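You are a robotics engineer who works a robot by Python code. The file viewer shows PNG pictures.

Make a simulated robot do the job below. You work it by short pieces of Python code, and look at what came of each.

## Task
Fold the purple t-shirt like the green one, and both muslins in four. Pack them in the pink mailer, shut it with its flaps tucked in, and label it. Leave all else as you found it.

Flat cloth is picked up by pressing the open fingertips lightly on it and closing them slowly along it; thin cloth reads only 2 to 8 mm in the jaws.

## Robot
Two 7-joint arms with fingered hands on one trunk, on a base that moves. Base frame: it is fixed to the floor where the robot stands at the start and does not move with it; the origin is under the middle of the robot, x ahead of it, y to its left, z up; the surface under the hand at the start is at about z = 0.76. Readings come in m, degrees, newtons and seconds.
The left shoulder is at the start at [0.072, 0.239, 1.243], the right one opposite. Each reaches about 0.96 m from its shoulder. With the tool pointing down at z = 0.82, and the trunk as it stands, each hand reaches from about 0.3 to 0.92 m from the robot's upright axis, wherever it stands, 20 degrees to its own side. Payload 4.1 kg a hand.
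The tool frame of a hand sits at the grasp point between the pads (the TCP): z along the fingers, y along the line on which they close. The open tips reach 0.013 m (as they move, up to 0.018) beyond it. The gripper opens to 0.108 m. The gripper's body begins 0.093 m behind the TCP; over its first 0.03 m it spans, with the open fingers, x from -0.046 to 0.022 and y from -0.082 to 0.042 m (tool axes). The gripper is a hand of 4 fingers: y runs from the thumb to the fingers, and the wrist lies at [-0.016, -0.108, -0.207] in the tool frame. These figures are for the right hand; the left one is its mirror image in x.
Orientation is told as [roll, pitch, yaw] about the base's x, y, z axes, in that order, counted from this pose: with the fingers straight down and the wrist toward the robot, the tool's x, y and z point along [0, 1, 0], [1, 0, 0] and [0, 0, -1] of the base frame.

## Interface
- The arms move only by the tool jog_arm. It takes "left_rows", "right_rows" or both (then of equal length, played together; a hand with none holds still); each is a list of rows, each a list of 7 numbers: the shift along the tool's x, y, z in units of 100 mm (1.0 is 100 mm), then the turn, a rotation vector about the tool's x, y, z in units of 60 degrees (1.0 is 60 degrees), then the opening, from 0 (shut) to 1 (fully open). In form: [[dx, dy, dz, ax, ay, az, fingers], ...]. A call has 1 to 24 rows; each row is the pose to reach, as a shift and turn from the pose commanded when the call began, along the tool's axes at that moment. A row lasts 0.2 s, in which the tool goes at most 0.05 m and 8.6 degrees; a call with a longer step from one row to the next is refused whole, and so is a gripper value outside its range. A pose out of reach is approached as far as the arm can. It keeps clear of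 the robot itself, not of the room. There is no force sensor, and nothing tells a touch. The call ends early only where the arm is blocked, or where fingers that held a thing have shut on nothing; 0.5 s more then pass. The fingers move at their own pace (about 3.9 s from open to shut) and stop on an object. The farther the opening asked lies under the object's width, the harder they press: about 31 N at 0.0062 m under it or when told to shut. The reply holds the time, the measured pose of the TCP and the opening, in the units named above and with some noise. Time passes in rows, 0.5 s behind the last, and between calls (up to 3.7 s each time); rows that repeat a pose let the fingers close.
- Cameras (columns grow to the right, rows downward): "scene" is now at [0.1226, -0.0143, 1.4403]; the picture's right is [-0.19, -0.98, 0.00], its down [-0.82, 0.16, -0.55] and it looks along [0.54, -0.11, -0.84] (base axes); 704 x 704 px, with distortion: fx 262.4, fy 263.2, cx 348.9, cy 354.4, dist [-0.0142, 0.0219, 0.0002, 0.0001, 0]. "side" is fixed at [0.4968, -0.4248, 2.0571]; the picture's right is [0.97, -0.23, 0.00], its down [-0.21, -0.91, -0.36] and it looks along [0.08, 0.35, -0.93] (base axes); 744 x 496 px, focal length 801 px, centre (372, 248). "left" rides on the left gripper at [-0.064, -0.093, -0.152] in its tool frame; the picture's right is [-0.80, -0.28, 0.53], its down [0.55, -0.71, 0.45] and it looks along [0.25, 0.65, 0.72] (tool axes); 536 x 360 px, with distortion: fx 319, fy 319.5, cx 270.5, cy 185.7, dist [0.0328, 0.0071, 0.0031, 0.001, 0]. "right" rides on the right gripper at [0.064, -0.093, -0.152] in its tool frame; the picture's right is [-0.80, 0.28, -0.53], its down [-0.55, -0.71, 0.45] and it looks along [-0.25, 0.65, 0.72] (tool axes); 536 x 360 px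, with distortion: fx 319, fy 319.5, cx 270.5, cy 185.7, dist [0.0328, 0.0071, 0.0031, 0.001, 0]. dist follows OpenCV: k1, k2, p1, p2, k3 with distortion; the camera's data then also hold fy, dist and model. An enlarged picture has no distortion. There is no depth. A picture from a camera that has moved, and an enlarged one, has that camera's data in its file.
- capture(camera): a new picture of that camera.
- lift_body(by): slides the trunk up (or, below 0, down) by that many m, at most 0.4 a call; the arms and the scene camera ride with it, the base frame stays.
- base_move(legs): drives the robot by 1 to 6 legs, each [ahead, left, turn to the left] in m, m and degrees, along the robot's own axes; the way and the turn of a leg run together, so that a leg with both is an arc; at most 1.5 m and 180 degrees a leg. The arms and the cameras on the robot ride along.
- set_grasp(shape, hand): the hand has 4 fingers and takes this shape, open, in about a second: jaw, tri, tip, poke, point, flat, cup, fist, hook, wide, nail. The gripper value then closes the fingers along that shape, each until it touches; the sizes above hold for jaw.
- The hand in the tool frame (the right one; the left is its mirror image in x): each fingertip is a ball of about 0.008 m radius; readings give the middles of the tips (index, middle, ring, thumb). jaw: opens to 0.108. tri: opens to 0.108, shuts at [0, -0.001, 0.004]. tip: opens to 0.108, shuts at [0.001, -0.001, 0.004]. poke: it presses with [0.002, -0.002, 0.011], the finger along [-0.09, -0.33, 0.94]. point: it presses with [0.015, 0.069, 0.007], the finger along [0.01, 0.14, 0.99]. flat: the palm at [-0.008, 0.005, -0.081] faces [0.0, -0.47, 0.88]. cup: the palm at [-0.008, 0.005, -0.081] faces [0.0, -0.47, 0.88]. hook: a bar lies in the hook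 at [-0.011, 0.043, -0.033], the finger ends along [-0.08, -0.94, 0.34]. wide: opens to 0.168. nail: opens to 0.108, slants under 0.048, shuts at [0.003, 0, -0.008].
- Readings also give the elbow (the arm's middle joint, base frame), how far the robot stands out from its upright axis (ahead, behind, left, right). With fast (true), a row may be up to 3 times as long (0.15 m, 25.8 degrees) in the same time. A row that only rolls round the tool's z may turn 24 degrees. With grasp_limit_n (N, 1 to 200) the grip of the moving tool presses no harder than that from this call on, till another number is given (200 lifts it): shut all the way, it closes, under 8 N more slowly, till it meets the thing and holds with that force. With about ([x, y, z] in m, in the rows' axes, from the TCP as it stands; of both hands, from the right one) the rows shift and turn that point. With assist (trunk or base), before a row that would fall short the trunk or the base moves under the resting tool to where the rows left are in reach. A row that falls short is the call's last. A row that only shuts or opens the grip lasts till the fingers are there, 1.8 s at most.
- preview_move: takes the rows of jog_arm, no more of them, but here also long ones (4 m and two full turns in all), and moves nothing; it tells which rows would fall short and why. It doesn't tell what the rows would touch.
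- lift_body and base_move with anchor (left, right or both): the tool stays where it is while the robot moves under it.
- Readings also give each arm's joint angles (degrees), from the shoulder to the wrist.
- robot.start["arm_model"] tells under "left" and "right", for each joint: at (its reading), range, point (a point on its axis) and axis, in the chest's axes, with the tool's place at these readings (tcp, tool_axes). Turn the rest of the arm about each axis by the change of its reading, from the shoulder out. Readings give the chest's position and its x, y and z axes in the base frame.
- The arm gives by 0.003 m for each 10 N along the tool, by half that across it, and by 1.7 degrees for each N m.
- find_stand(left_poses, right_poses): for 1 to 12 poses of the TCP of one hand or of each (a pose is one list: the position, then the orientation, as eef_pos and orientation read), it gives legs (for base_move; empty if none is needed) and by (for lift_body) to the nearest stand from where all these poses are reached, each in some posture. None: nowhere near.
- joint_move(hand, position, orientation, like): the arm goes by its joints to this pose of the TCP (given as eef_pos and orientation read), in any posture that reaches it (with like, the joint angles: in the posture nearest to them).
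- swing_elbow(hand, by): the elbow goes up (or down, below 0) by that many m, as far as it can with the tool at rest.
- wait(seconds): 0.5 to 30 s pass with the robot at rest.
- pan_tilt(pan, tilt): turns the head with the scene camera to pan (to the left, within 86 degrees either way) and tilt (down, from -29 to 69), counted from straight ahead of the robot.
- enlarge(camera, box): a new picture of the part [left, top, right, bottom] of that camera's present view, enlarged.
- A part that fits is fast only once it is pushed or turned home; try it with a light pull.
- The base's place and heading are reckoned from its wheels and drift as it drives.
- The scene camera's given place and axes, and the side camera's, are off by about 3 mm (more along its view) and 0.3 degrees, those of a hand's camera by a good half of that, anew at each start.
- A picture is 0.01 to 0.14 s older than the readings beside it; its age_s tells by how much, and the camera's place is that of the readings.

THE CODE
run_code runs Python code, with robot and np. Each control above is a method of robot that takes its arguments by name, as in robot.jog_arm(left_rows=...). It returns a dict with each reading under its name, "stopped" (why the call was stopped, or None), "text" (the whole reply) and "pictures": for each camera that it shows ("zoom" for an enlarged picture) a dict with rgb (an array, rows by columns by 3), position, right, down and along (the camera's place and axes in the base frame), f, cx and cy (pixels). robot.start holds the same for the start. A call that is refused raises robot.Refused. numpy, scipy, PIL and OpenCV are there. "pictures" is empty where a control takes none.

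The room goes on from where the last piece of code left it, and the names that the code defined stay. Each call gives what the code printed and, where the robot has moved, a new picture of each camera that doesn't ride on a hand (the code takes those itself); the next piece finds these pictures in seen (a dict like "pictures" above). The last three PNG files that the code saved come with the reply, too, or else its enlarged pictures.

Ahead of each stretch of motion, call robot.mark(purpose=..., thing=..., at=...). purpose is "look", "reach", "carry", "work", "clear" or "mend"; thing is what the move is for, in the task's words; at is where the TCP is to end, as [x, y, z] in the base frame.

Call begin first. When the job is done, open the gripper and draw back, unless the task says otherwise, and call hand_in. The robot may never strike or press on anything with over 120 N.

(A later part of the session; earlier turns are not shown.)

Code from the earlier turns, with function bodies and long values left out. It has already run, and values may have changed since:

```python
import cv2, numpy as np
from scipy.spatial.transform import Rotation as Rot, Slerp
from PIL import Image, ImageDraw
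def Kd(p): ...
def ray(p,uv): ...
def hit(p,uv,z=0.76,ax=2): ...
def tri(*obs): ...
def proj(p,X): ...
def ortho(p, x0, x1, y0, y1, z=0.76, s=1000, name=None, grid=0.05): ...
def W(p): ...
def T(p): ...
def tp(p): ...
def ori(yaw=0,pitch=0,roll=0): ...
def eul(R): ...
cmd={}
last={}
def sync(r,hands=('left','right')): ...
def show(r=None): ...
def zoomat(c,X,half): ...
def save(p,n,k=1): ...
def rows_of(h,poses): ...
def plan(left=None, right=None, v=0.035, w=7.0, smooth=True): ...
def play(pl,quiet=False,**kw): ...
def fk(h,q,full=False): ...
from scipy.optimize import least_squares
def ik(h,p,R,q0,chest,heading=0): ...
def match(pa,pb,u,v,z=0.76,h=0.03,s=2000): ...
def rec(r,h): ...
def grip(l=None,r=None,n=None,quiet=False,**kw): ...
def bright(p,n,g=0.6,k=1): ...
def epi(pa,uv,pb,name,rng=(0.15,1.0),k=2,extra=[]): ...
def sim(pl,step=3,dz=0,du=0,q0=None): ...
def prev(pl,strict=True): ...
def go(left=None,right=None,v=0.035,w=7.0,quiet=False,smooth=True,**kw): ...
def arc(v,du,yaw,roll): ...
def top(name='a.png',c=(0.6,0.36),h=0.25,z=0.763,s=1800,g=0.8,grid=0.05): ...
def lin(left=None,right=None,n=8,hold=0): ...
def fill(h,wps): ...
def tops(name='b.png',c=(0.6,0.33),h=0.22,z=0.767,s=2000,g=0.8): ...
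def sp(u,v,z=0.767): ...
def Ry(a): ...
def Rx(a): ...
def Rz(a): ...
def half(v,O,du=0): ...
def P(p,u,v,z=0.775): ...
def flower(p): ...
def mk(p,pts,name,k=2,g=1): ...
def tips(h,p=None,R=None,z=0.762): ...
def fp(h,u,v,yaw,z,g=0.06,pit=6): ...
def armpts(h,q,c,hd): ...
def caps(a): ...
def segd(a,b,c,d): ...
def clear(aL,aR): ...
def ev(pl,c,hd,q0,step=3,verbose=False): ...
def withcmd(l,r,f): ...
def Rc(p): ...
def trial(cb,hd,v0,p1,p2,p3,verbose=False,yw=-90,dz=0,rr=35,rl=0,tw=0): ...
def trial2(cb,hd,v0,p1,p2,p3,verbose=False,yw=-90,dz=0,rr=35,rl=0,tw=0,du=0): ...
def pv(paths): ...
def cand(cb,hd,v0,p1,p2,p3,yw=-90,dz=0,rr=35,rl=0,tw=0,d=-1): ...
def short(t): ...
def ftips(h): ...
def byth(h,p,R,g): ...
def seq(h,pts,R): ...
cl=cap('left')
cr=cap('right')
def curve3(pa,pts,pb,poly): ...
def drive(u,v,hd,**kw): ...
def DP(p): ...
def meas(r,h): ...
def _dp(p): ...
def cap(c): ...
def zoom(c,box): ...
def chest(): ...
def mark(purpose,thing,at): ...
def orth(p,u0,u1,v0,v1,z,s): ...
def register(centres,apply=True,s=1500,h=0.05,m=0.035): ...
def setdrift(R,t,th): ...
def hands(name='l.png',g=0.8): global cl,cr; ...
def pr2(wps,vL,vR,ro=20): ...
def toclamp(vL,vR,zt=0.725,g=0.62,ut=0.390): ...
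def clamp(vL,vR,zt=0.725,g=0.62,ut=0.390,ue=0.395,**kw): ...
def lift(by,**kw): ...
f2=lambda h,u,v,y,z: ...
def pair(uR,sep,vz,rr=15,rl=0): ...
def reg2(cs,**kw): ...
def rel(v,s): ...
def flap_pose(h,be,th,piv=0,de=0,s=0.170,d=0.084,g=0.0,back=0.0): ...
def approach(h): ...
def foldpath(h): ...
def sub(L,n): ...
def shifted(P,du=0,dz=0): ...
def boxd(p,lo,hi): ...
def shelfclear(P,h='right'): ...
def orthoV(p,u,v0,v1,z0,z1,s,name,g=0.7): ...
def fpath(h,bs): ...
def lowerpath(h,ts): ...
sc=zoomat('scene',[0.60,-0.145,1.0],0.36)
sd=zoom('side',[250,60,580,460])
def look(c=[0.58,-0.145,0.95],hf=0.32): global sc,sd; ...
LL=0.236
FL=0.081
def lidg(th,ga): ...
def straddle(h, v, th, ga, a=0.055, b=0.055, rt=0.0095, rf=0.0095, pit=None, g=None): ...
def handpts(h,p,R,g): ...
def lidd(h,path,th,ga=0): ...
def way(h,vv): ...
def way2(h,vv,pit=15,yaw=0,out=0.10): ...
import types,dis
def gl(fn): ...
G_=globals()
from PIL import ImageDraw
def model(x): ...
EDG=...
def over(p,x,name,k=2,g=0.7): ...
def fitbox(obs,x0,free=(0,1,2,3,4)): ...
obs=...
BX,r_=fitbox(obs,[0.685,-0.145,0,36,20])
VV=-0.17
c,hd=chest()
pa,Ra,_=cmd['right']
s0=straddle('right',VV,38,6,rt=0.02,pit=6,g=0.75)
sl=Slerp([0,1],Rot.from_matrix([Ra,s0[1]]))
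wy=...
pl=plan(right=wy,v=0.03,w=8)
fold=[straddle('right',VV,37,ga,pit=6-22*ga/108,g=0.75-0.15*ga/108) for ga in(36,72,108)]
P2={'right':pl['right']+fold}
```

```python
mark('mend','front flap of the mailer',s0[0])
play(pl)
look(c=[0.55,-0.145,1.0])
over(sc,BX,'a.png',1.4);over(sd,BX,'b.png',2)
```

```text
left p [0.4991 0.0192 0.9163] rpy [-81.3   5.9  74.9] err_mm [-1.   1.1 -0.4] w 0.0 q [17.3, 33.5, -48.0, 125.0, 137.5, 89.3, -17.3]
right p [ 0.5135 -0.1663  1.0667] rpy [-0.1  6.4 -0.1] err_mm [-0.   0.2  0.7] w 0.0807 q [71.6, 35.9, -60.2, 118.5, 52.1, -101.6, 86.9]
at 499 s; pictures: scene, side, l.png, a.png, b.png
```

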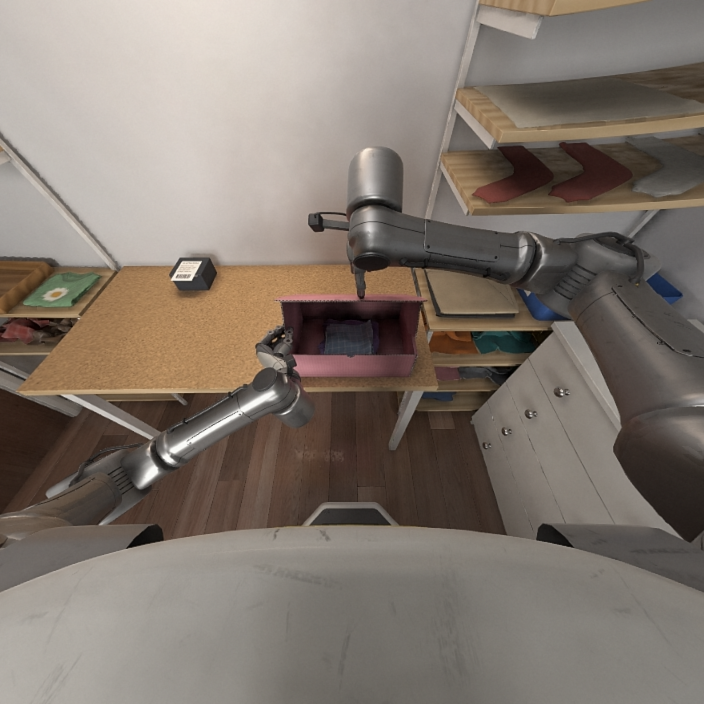

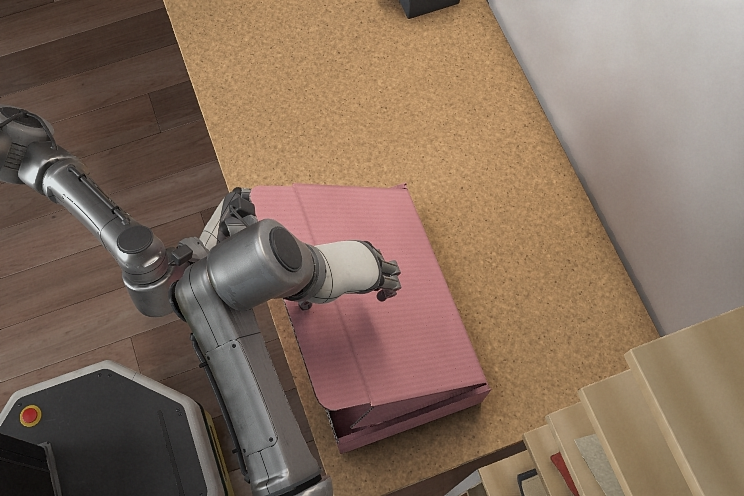

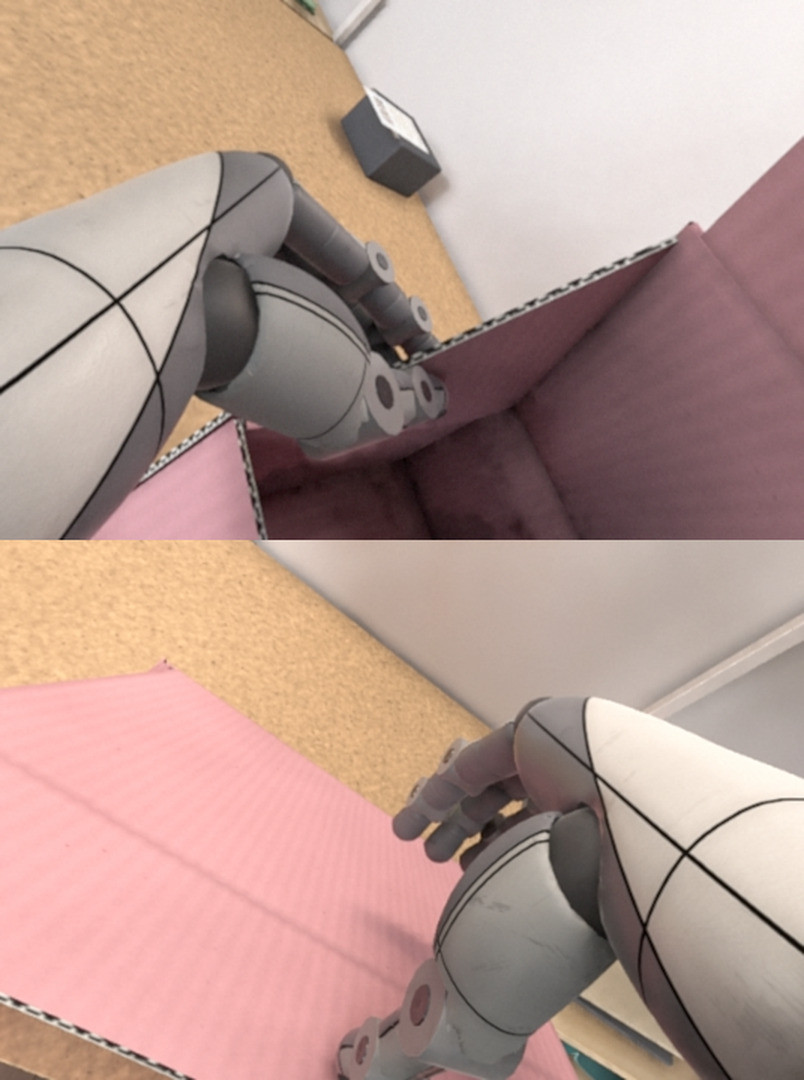

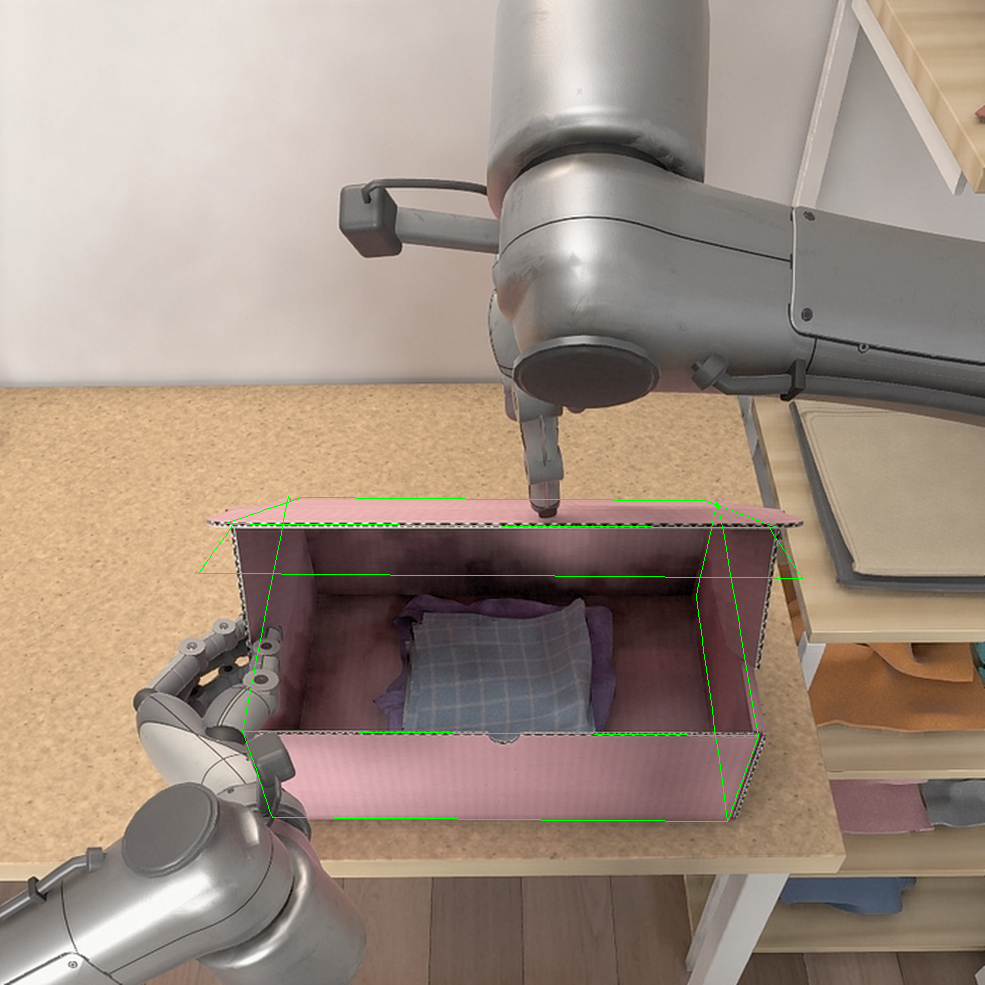

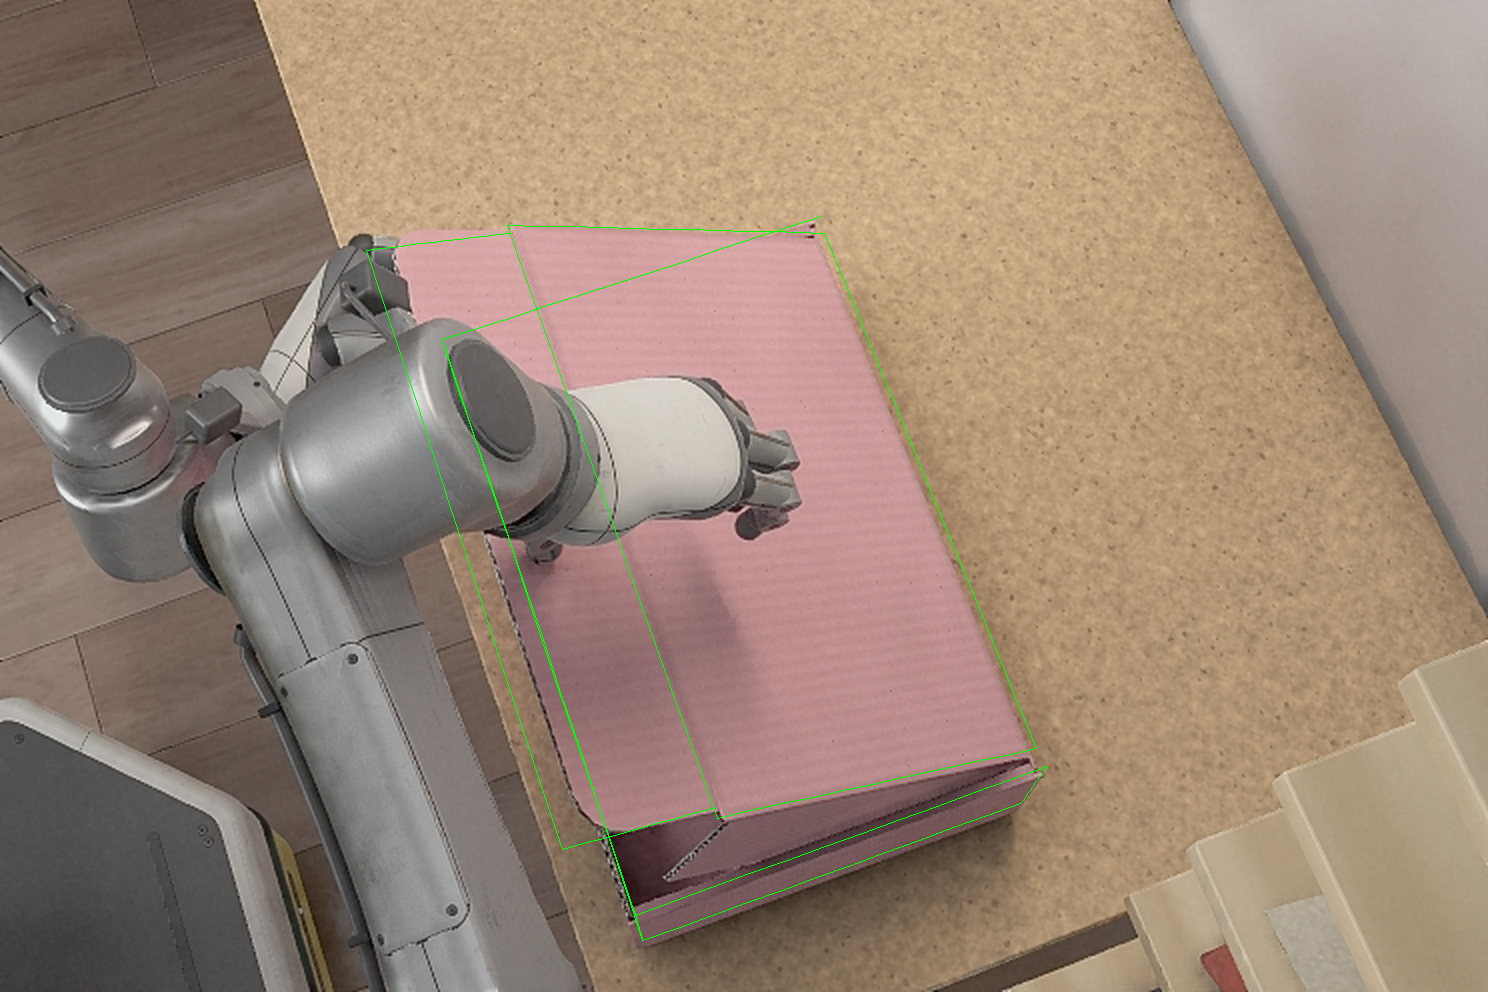

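```python
obs=[(sd,2,'CR',(724,820)),(sd,2,'HR',(1030,762)),(sd,2,'FR',(633,922)),(sd,2,'BL',(813,224)),(sd,2,('TL','TR'),(496,570)),(sd,2,('TL','TR'),(575,795)),
     (sc,1.4,'FR',(765,734)),(sc,1.4,'fR',(736,821)),(sc,1.4,('TL','TR'),(240,523)),(sc,1.4,('TL','TR'),(770,525)),(sc,1.4,'N',(504,733)),(sc,1.4,('FL','FR'),(300,732)),
     (cr,1.5,('CL','CR'),(20,765-540)),(cr,1.5,('CL','CR'),(380,975-540)),(cr,1.5,('TL','TR'),(10,1000-540)),(cr,1.5,('TL','TR'),(180,1075-540)),(cr,1.5,'BL',(166,660-540))]
BX,r_=fitbox(obs,BX);print(BX.round(4),r_)
HH=np.array([BX[0]+0.001,0.8765])
c,hd=chest()
for vv in(-0.12,-0.09,-0.06,-0.04):
    fold=[straddle('right',vv,37.5,ga,b=0.06,pit=6-20*ga/108,g=0.75-0.12*ga/108) for ga in(0,36,72,108)]
    P2={'right':fold};P2['left']=[tuple(cmd['left'])]*4
    print(vv,ev(P2,c,hd,{h:last[h+'_joint angles'] for h in P2},step=1)[:3],short(pv({'right':fold})))
    print('   ',[round(np.linalg.norm(handpts('right',*w)[:,None]-handpts('left',*cmd['left'])[None],axis=2).min(),3) for w in fold])
```

```text
[ 0.6879 -0.155  -0.9289 39.2238 -1.2785] [ 1.7  0.2  4.4 -2.6  1.6 -0.1  6.4 -0.5  6.1  3.5 -1.2  1.7 -2.7  1.
  6.4  3.7  0.7  0.1  1.   0.8 -2.1 -3.1 -5.7  5.  -2.1]
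-0.12 (np.float64(0.000682881042018452), np.float64(0.055209144401647835), np.float64(11.797011189431785)) every row is in reach
    [np.float64(0.139), np.float64(0.121), np.float64(0.103), np.float64(0.069)]
-0.09 (np.float64(0.0006597613164560317), np.float64(0.04314042102848046), np.float64(11.538160125801866)) every row is in reach
    [np.float64(0.123), np.float64(0.102), np.float64(0.1), np.float64(0.074)]
-0.06 (np.float64(0.0033343216070118057), np.float64(0.018711465404385508), np.float64(11.659617616205864)) every row is in reach
    [np.float64(0.113), np.float64(0.089), np.float64(0.087), np.float64(0.081)]
-0.04 (np.float64(0.006499206454312458), np.float64(0.004444536320220335), np.float64(12.529585494047225)) every row is in reach
    [np.float64(0.11), np.float64(0.086), np.float64(0.079), np.float64(0.066)]
at 499 s; pictures: scene, side
```

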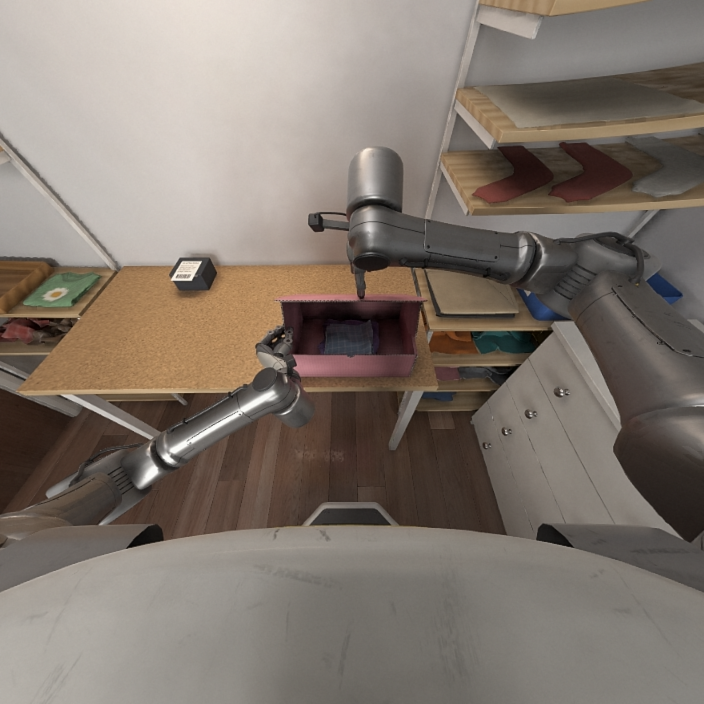

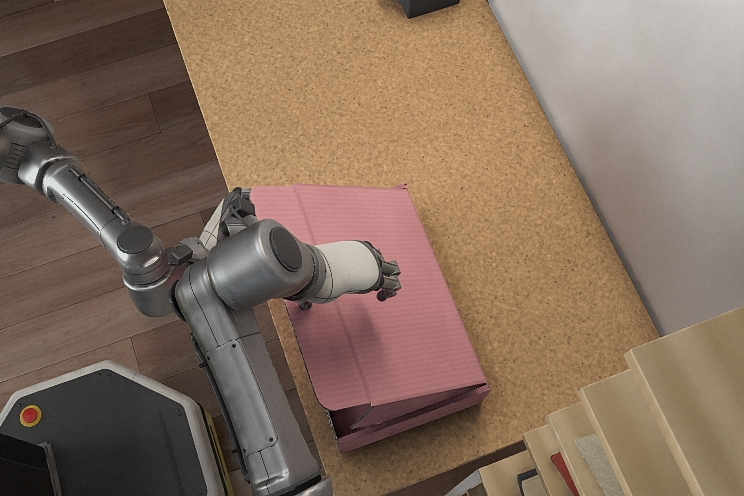

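```python
VV=-0.095;HH=np.array([0.690,0.8765])
path=[straddle('right',-0.145,39,0,b=0.058,rt=0.02,pit=6,g=0.78),straddle('right',-0.118,39,0,b=0.06,rt=0.019,pit=6,g=0.81),straddle('right',-0.099,39,0,b=0.062,rt=0.014,pit=6,g=0.84)]
path+=[straddle('right',VV,38.5,ga,b=0.062,pit=6-3*ga/65,g=0.87) for ga in(5,15,25,35,45,55,65)]
print(np.round(eul(path[-1][1])),path[-1][0].round(3),lidd('right',path[:3],39))
s_=straddle('right',VV,38.5,65,b=0.062);print(np.round(eul(s_[1]),1),s_[2])
mark('work','front flap of the mailer',path[-1][0])
play({'right':path})
look(c=[0.55,-0.145,0.95])
x_=BX.copy();x_[3:]=38.5,65;over(sc,x_,'a.png',1.4);over(sd,x_,'b.png',2)
```

```text
[0. 3. 0.] [ 0.498 -0.091  1.004] [20. 19. 14.]
[0.  3.2 0. ] 0.8757183793013438
left p [0.4996 0.0192 0.9155] rpy [-81.2   5.8  74.8] err_mm [-0.5  1.1 -1.2] w 0.0 q [17.5, 33.5, -48.0, 125.1, 137.8, 89.4, -17.6]
right p [ 0.498  -0.0907  1.0074] rpy [-0.1  3.5 -0.1] err_mm [-0.2  0.1  2.9] w 0.0942 q [73.3, 26.8, -71.6, 114.2, 44.1, -98.3, 96.0]
at 502 s; pictures: scene, side, l.png, a.png, b.png
```

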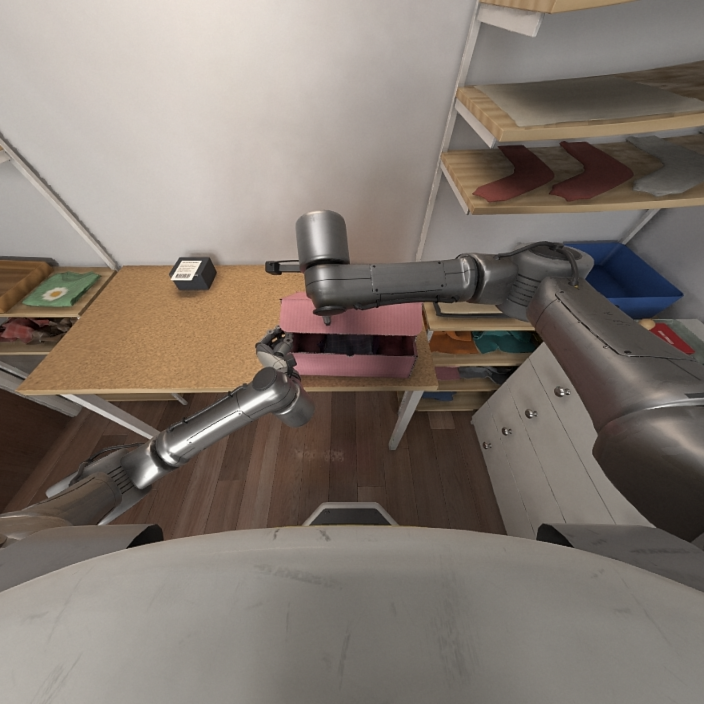

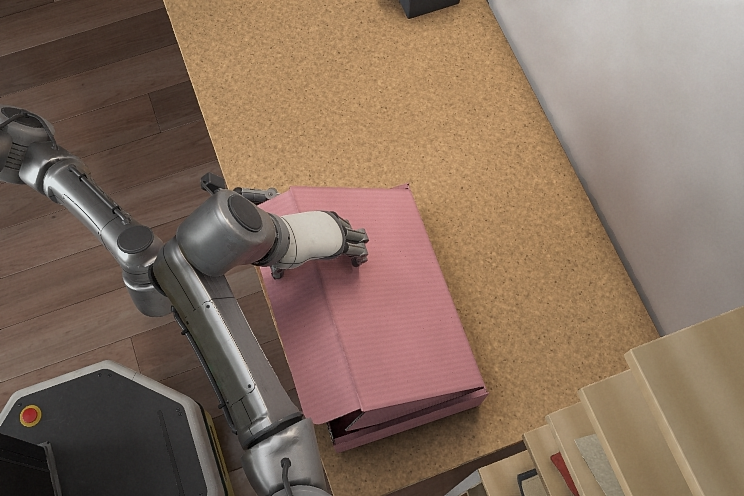

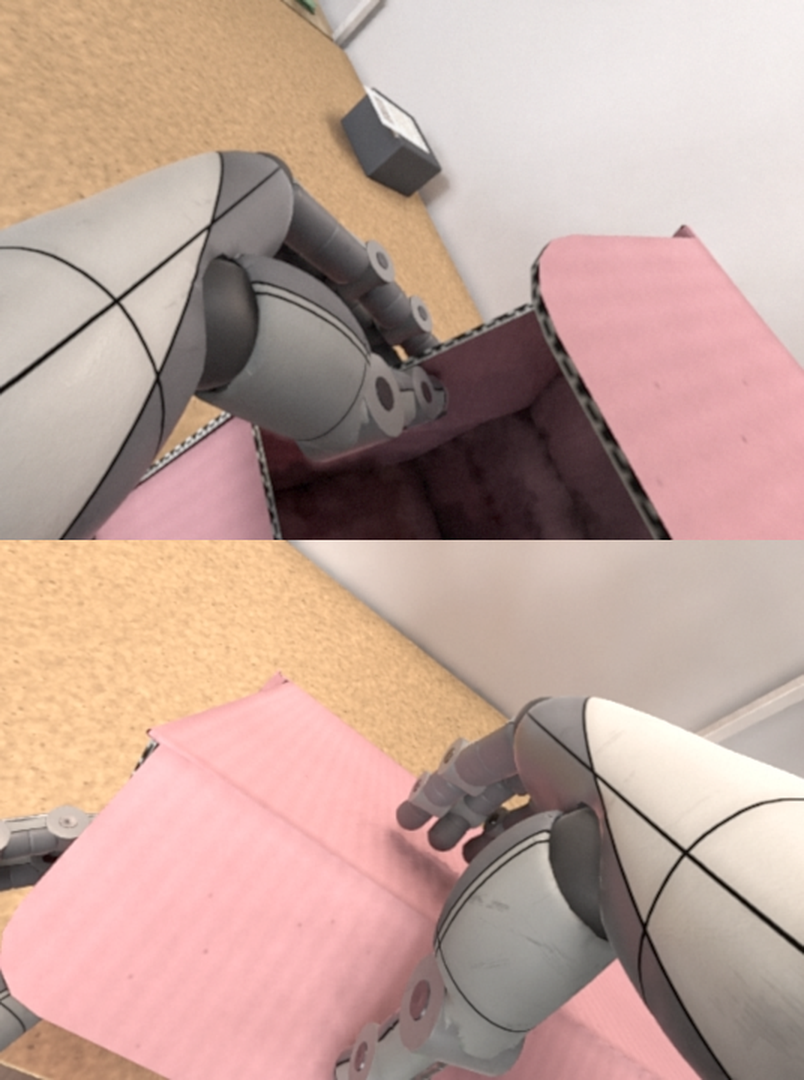

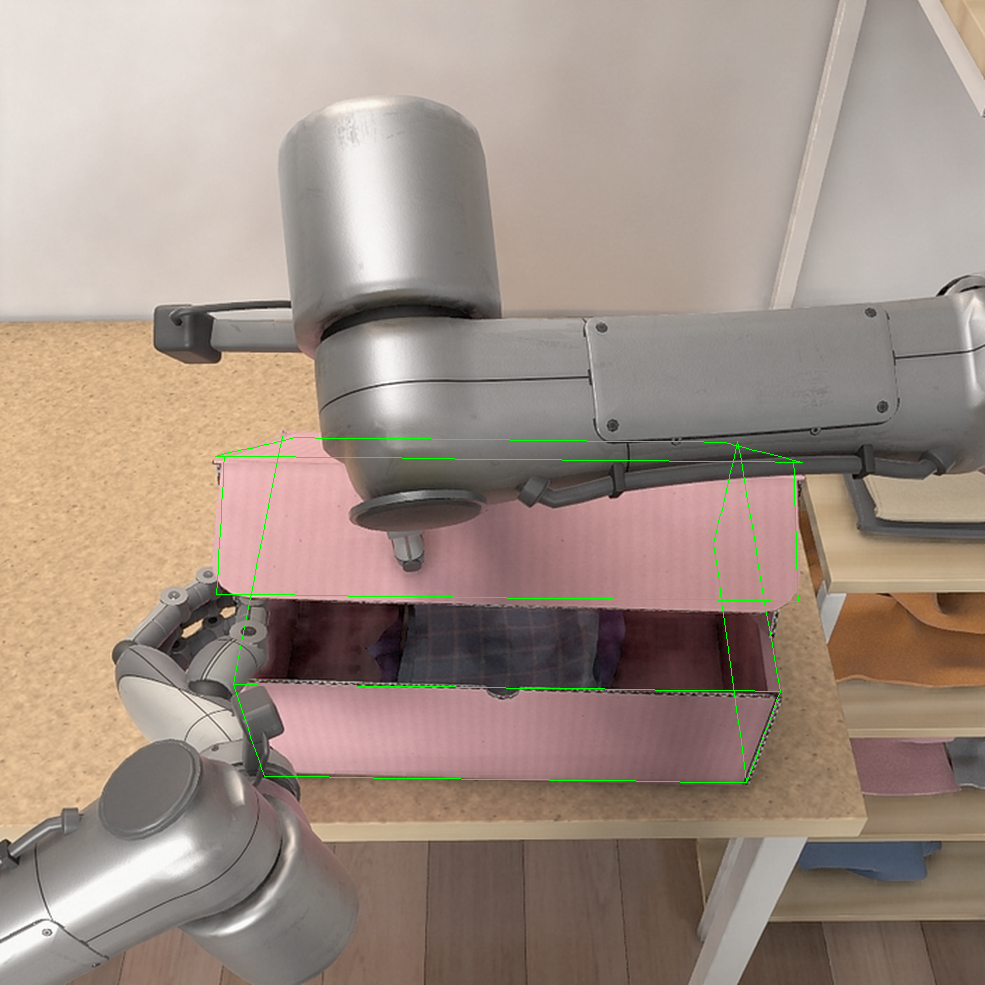

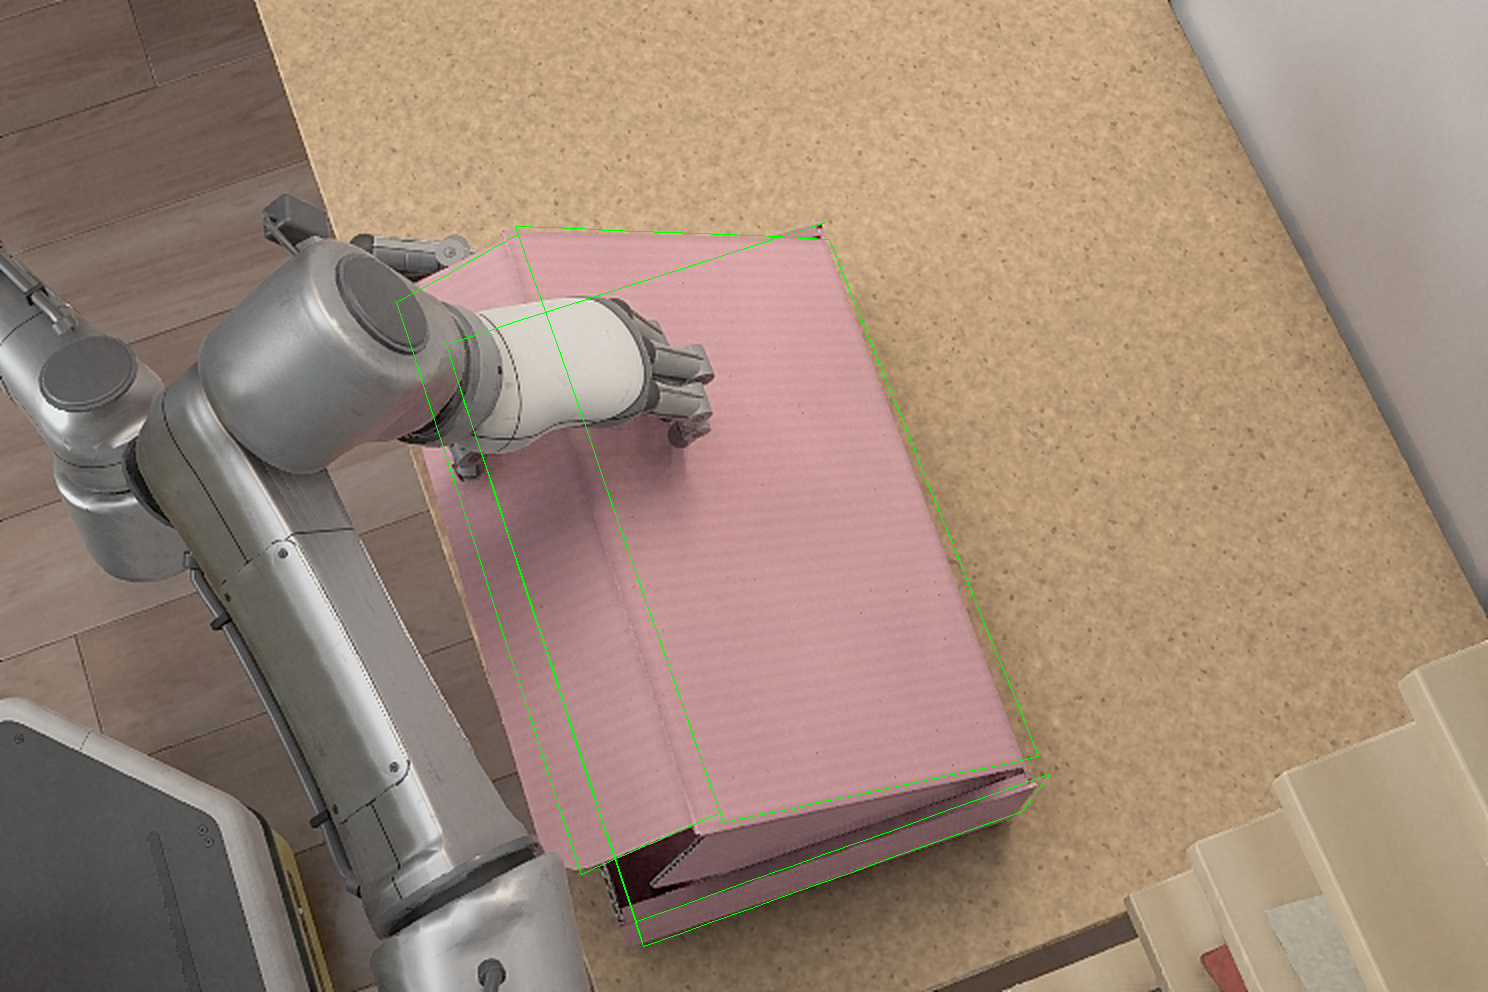

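```python
def tr(*o):
    X,e=tri(*[(p,np.array(uv)/k-0.5) for p,k,uv in o]);return X.round(4),round(e,4)
print('CL',tr((cl,1.5,(685,226)),(cr,1.5,(150,190)),(sc,1.4,(213,462)),(sd,2,(503,232))))
print('CL hands',tr((cl,1.5,(685,226)),(cr,1.5,(150,190))))
print('CR',tr((sc,1.4,(805,476)),(sd,2,(703,833))))
print('BL',tr((cr,1.5,(282,133)),(sc,1.4,(284,432)),(sd,2,(819,224))))
print('FR',tr((sc,1.4,(782,694)),(sd,2,(622,922))))
obs=[(sd,2,'CR',(703,833)),(sd,2,'HR',(1024,770)),(sd,2,'FR',(622,922)),(sd,2,'BL',(819,224)),(sd,2,'CL',(503,232)),(sd,2,('TL','TR'),(432,520)),(sd,2,('TL','TR'),(525,820)),
     (sc,1.4,'FR',(782,694)),(sc,1.4,'CL',(213,462)),(sc,1.4,'CR',(805,476)),(sc,1.4,('TL','TR'),(260,597)),(sc,1.4,('TL','TR'),(750,610)),(sc,1.4,'N',(504,688)),(sc,1.4,('FL','FR'),(300,682)),
     (cr,1.5,'CL',(150,190)),(cr,1.5,('CL','CR'),(430,380)),(cr,1.5,('TL','TR'),(50,480)),(cr,1.5,('TL','TR'),(170,538)),(cr,1.5,'BL',(282,133)),(cl,1.5,'CL',(685,226)),(cl,1.5,('TL','TR'),(560,350)),(cl,1.5,('TL','TR'),(660,535))]
BX,r_=fitbox(obs,x_);print(BX.round(4),r_)
print(ftips('right'));show()
```

```text
CL (array([0.5001, 0.0157, 1.0213]), np.float64(0.0022))
CL hands (array([0.501 , 0.0161, 1.02  ]), np.float64(0.0006))
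CR (array([ 0.4899, -0.3194,  1.0226]), np.float64(0.0008))
BL (array([0.6865, 0.0194, 0.8853]), np.float64(0.0005))
FR (array([ 0.4393, -0.3276,  0.8833]), np.float64(0.0001))
[ 0.6829 -0.1568 -1.4785 37.1106 67.5938] [  0.5  -0.9   2.6  -3.    1.1   1.7   1.4   1.6   0.6   0.9  11.5  11.5
  -0.9   4.1   2.    6.   -1.1   3.5 -10.5  -8.1   0.9   4.3  -5.6  -2.2
   4.7  -4.5   4.7   2.   -2.4   2.4  -0.7   3.7  15.  -25.8]
[[ 0.551  -0.0824  0.9967]
 [ 0.5527 -0.1016  0.9981]
 [ 0.5525 -0.1175  1.0018]
 [ 0.4458 -0.0965  1.005 ]]
left p [0.4996 0.0192 0.9155] rpy [-81.2   5.8  74.8] err_mm [-0.5  1.1 -1.2] w 0.0 q [17.5, 33.5, -48.0, 125.1, 137.8, 89.4, -17.6]
right p [ 0.498  -0.0907  1.0074] rpy [-0.1  3.5 -0.1] err_mm [-0.2  0.1  2.9] w 0.0942 q [73.3, 26.8, -71.6, 114.2, 44.1, -98.3, 96.0]
at 502 s; pictures: none, as the robot has not moved
```

```python
HH=np.array([0.6852,0.8765])
path=[straddle('right',VV,37.6,ga,a=0.058,b=b_,rf=rf_,rt=0.0085) for ga,b_,rf_ in((73,0.055,0.0115),(81,0.056,0.0095),(89,0.0565,0.009),(96,0.057,0.0088),(102,0.0575,0.0088),(106,0.058,0.0088),(108,0.058,0.0088))]
print([(w[0].round(3),np.round(eul(w[1])[1]),round(w[2],2)) for w in path]);print(short(pv({'right':path})))
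mark('work','front flap of the mailer',path[-1][0])
play({'right':path},grasp_limit_n=20)
look(c=[0.55,-0.145,0.95])
x_=BX.copy();x_[3:]=37.6,107;over(sc,x_,'a.png',1.4);over(sd,x_,'b.png',2)
print(ftips('right'))
```

```text
[(array([ 0.498, -0.091,  0.999]), np.float64(-0.0), np.float64(0.82)), (array([ 0.499, -0.091,  0.994]), np.float64(-3.0), np.float64(0.78)), (array([ 0.501, -0.092,  0.99 ]), np.float64(-7.0), np.float64(0.73)), (array([ 0.503, -0.092,  0.988]), np.float64(-11.0), np.float64(0.69)), (array([ 0.506, -0.092,  0.985]), np.float64(-14.0), np.float64(0.66)), (array([ 0.507, -0.092,  0.984]), np.float64(-16.0), np.float64(0.63)), (array([ 0.508, -0.092,  0.983]), np.float64(-17.0), np.float64(0.62))]
every row is in reach
left p [0.4996 0.0194 0.9164] rpy [-81.2   5.9  74.9] err_mm [-0.5  1.3 -0.3] w 0.0 q [17.4, 33.4, -48.0, 124.9, 137.7, 89.3, -17.4]
right p [ 0.5061 -0.091   0.9851] rpy [ -0.1 -16.8   0.3] err_mm [-2.   1.3  1.6] w 0.0819 q [70.3, 26.3, -84.5, 117.2, 16.6, -98.6, 103.8]
[[ 0.5547 -0.0843  0.9932]
 [ 0.5561 -0.1021  0.9944]
 [ 0.5517 -0.1185  0.9972]
 [ 0.4657 -0.0973  0.9667]]
at 504 s; pictures: scene, side, l.png, a.png, b.png
```

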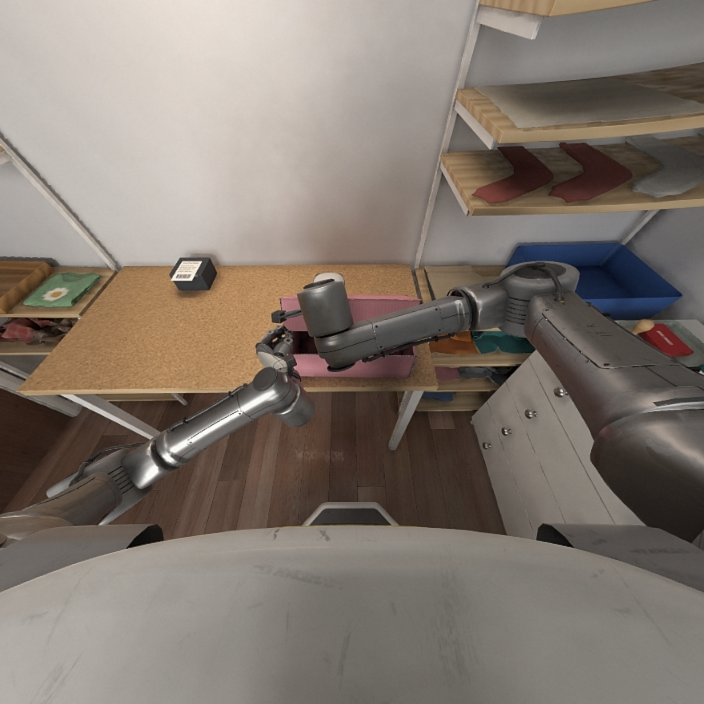

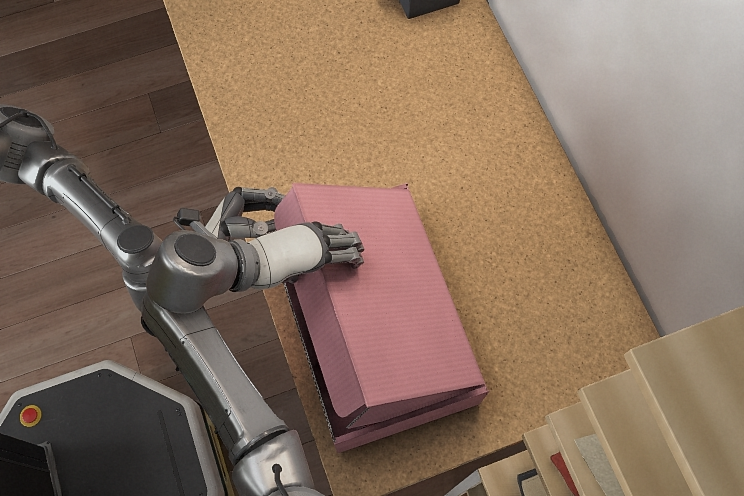

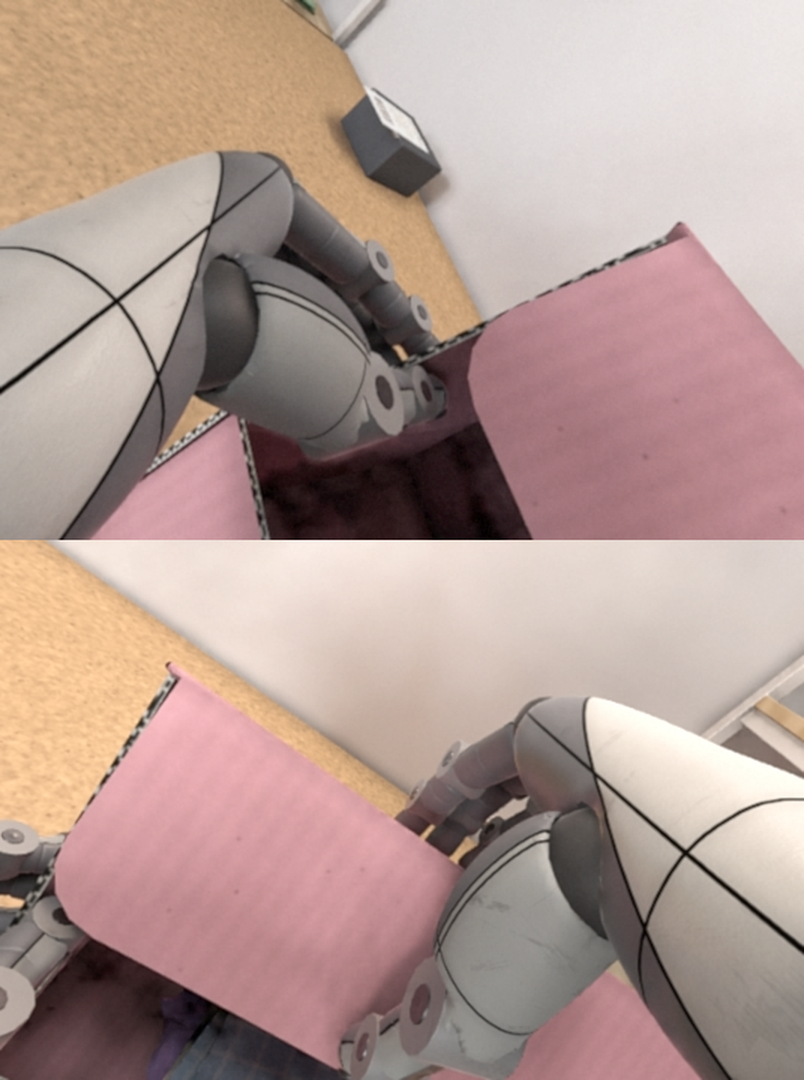

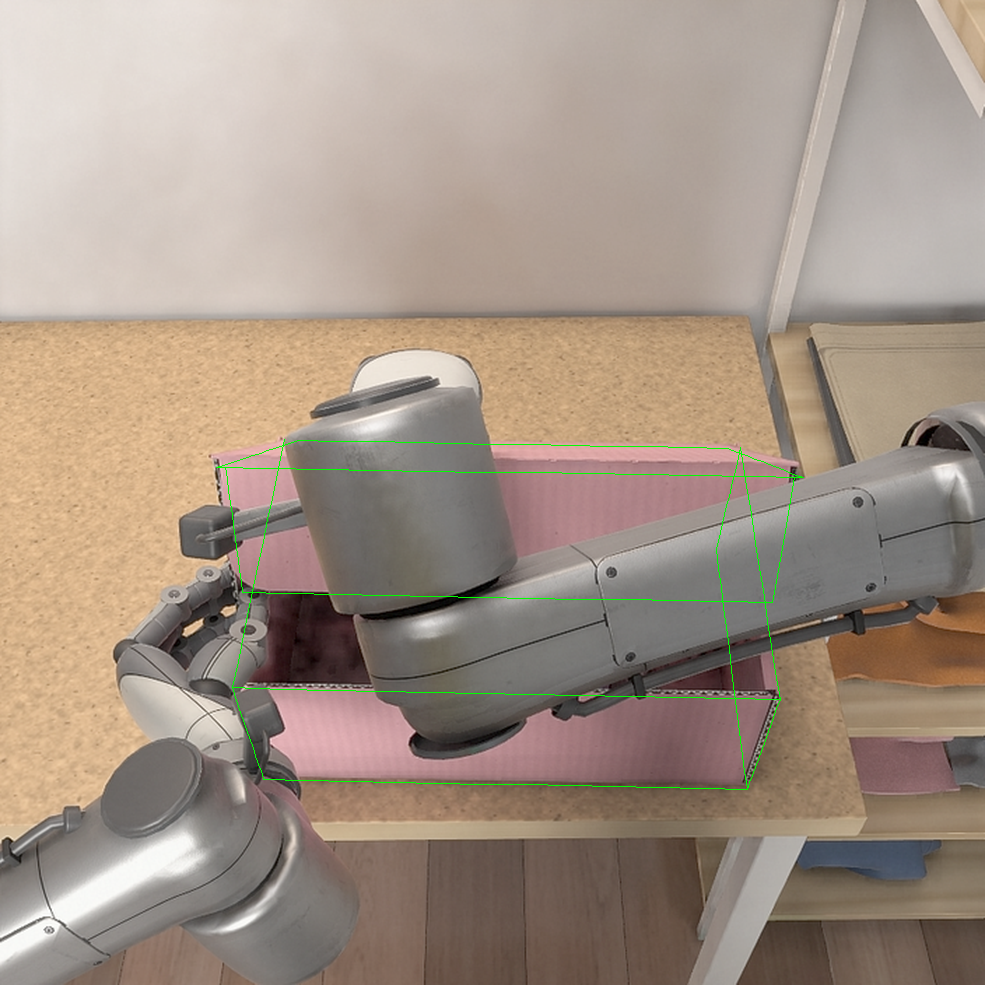

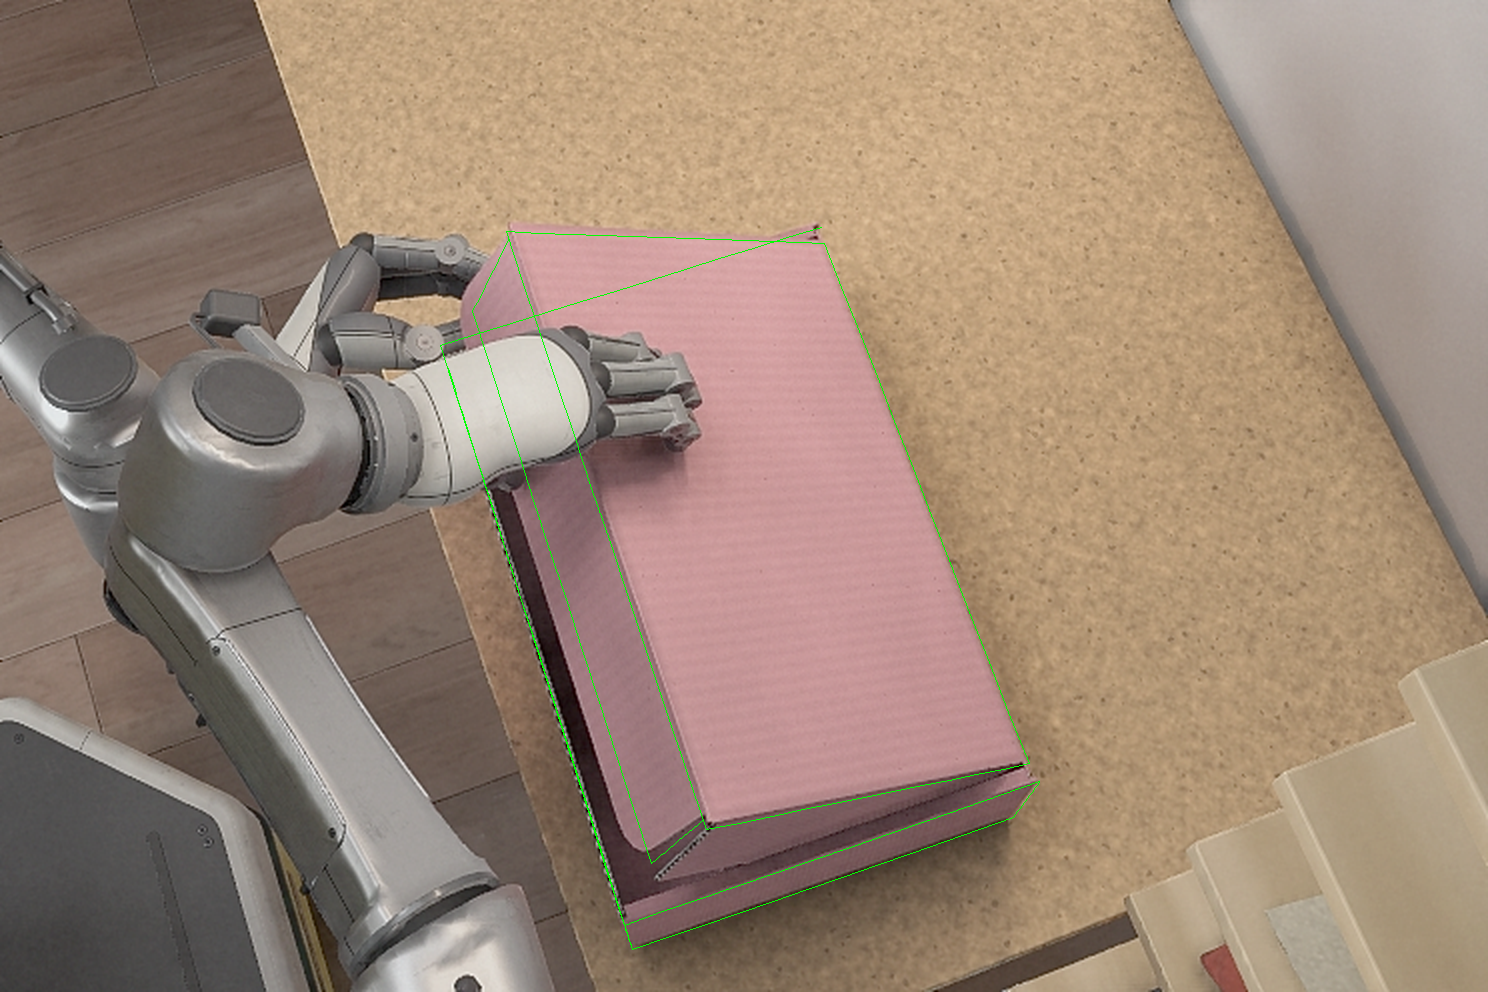

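```python
def plane(p,k,a_,b_):
    o,v1=ray(p,np.array(a_)/k-0.5);_,v2=ray(p,np.array(b_)/k-0.5);n=np.cross(v1,v2);return n/np.linalg.norm(n),o
def lineat(v,*L):
    A=[];B=[]
    for l in L:
        n,o=plane(*l);A.append(n[[0,2]]);B.append(n@o-n[1]*v)
    x,*_=np.linalg.lstsq(np.array(A),np.array(B),rcond=None);return x.round(4),np.round(np.array(A)@x-B,4)
print('CL',tr((cl,1.5,(680,223)),(cr,1.5,(168,123))))
print('CR',tr((sc,1.4,(798,465)),(sd,2,(709,823))),'CLs',tr((sc,1.4,(211,455)),(sd,2,(511,225))))
for v_ in(-0.03,-0.06):
    print('tip',lineat(v_,(cl,1.5,(478,420),(525,535)),(cr,1.5,(100,400),(330,525))),lineat(v_,(cl,1.5,(478,420),(525,535)),(cr,1.5,(100,400),(330,525)),(sd,2,(518,510),(618,825))))
    print('crease',lineat(v_,(cl,1.5,(692,233),(800,365)),(cr,1.5,(195,140),(440,320))))
    print('wall',lineat(v_,(cl,1.5,(243,425),(266,535)),(sd,2,(495,510),(615,890)),(sc,1.4,(270,686),(720,694))))
print(last['right_fingertips'],meas('right') if 1 else '')
```

```text
CL (array([0.5069, 0.0195, 1.0205]), np.float64(0.0006))
CR (array([ 0.4942, -0.3162,  1.027 ]), np.float64(0.0013)) CLs (array([0.5038, 0.0165, 1.026 ]), np.float64(0.0012))
tip (array([0.4649, 0.9504]), array([-0., -0.])) (array([0.4618, 0.9529]), array([-0.0008,  0.0014, -0.0008]))
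crease (array([0.5037, 1.0214]), array([0., 0.]))
wall (array([0.4488, 0.8775]), array([-0., -0.,  0.]))
tip (array([0.465, 0.949]), array([-0., -0.])) (array([0.4611, 0.9521]), array([-0.001 ,  0.0017, -0.001 ]))
crease (array([0.5017, 1.0214]), array([0., 0.]))
wall (array([0.448 , 0.8777]), array([-0., -0.,  0.]))
Traceback (most recent call last):
  File "code192", line 15, in <module>
    print(last['right_fingertips'],meas('right') if 1 else '')
                                   ~~~~^^^^^^^^^
TypeError: meas() missing 1 required positional argument: 'h'
at 504 s; pictures: none, as the robot has not moved
```

```python
print(last['right_fingertips'],cmd['right'][2],last['right_width'])
print(last['text'][:1500])
z1=zoom('side',[290,370,410,460]);bright(z1,'a.png',0.6,1.5)
z2=zoom('right',[0,60,200,300]);bright(z2,'b.png',0.7,1.5)
```

```text
[[0.008, 0.0474, 0.0046], [-0.0098, 0.0491, 0.0039], [-0.0262, 0.0457, -0.0001], [-0.005, -0.0455, 0.0034]] 0.6207549757544788 0.0819
time_s: 503.5
left_eef_pos: [0.4928, 0.1074, 0.9164]
left_orientation: [-81.2, 5.9, 83.6]
left_width: 0.0
left_shape: jaw
left_fingertips: [[-0.0077, 0.0068, 0.0043], [0.0105, 0.0084, 0.0038], [0.027, 0.0046, -0.0012], [-0.0011, -0.0091, 0.0027]]
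left_joint angles: [17.4, 33.4, -48.0, 124.9, 137.7, 89.3, -17.4]
left_elbow: [0.076, 0.304, 0.937]
right_eef_pos: [0.5159, -0.0007, 0.9851]
right_orientation: [-0.1, -16.8, 9.0]
right_width: 0.0819
right_shape: jaw
right_fingertips: [[0.008, 0.0474, 0.0046], [-0.0098, 0.0491, 0.0039], [-0.0262, 0.0457, -0.0001], [-0.005, -0.0455, 0.0034]]
right_joint angles: [70.3, 26.3, -84.5, 117.2, 16.6, -98.6, 103.8]
right_elbow: [0.4251, -0.376, 1.148]
right joints allow a turn about the tool's z of: [60.0, -110.0]
trunk travel left (down, up): [-0.752, 0.188]
robot x, y, heading: [-0.0672, -0.1464, 8.8]
stands out: [0.66, 0.29, 0.5, 0.37]
chest position: [-0.0628, -0.1444, 1.2459]
chest axes: [[0.9886, 0.1507, -0.0034], [-0.1507, 0.9886, -0.0009], [0.0032, 0.0014, 1.0]]
head pan, tilt: [0.0, 53.9]
at 504 s; pictures: a.png, b.png
```

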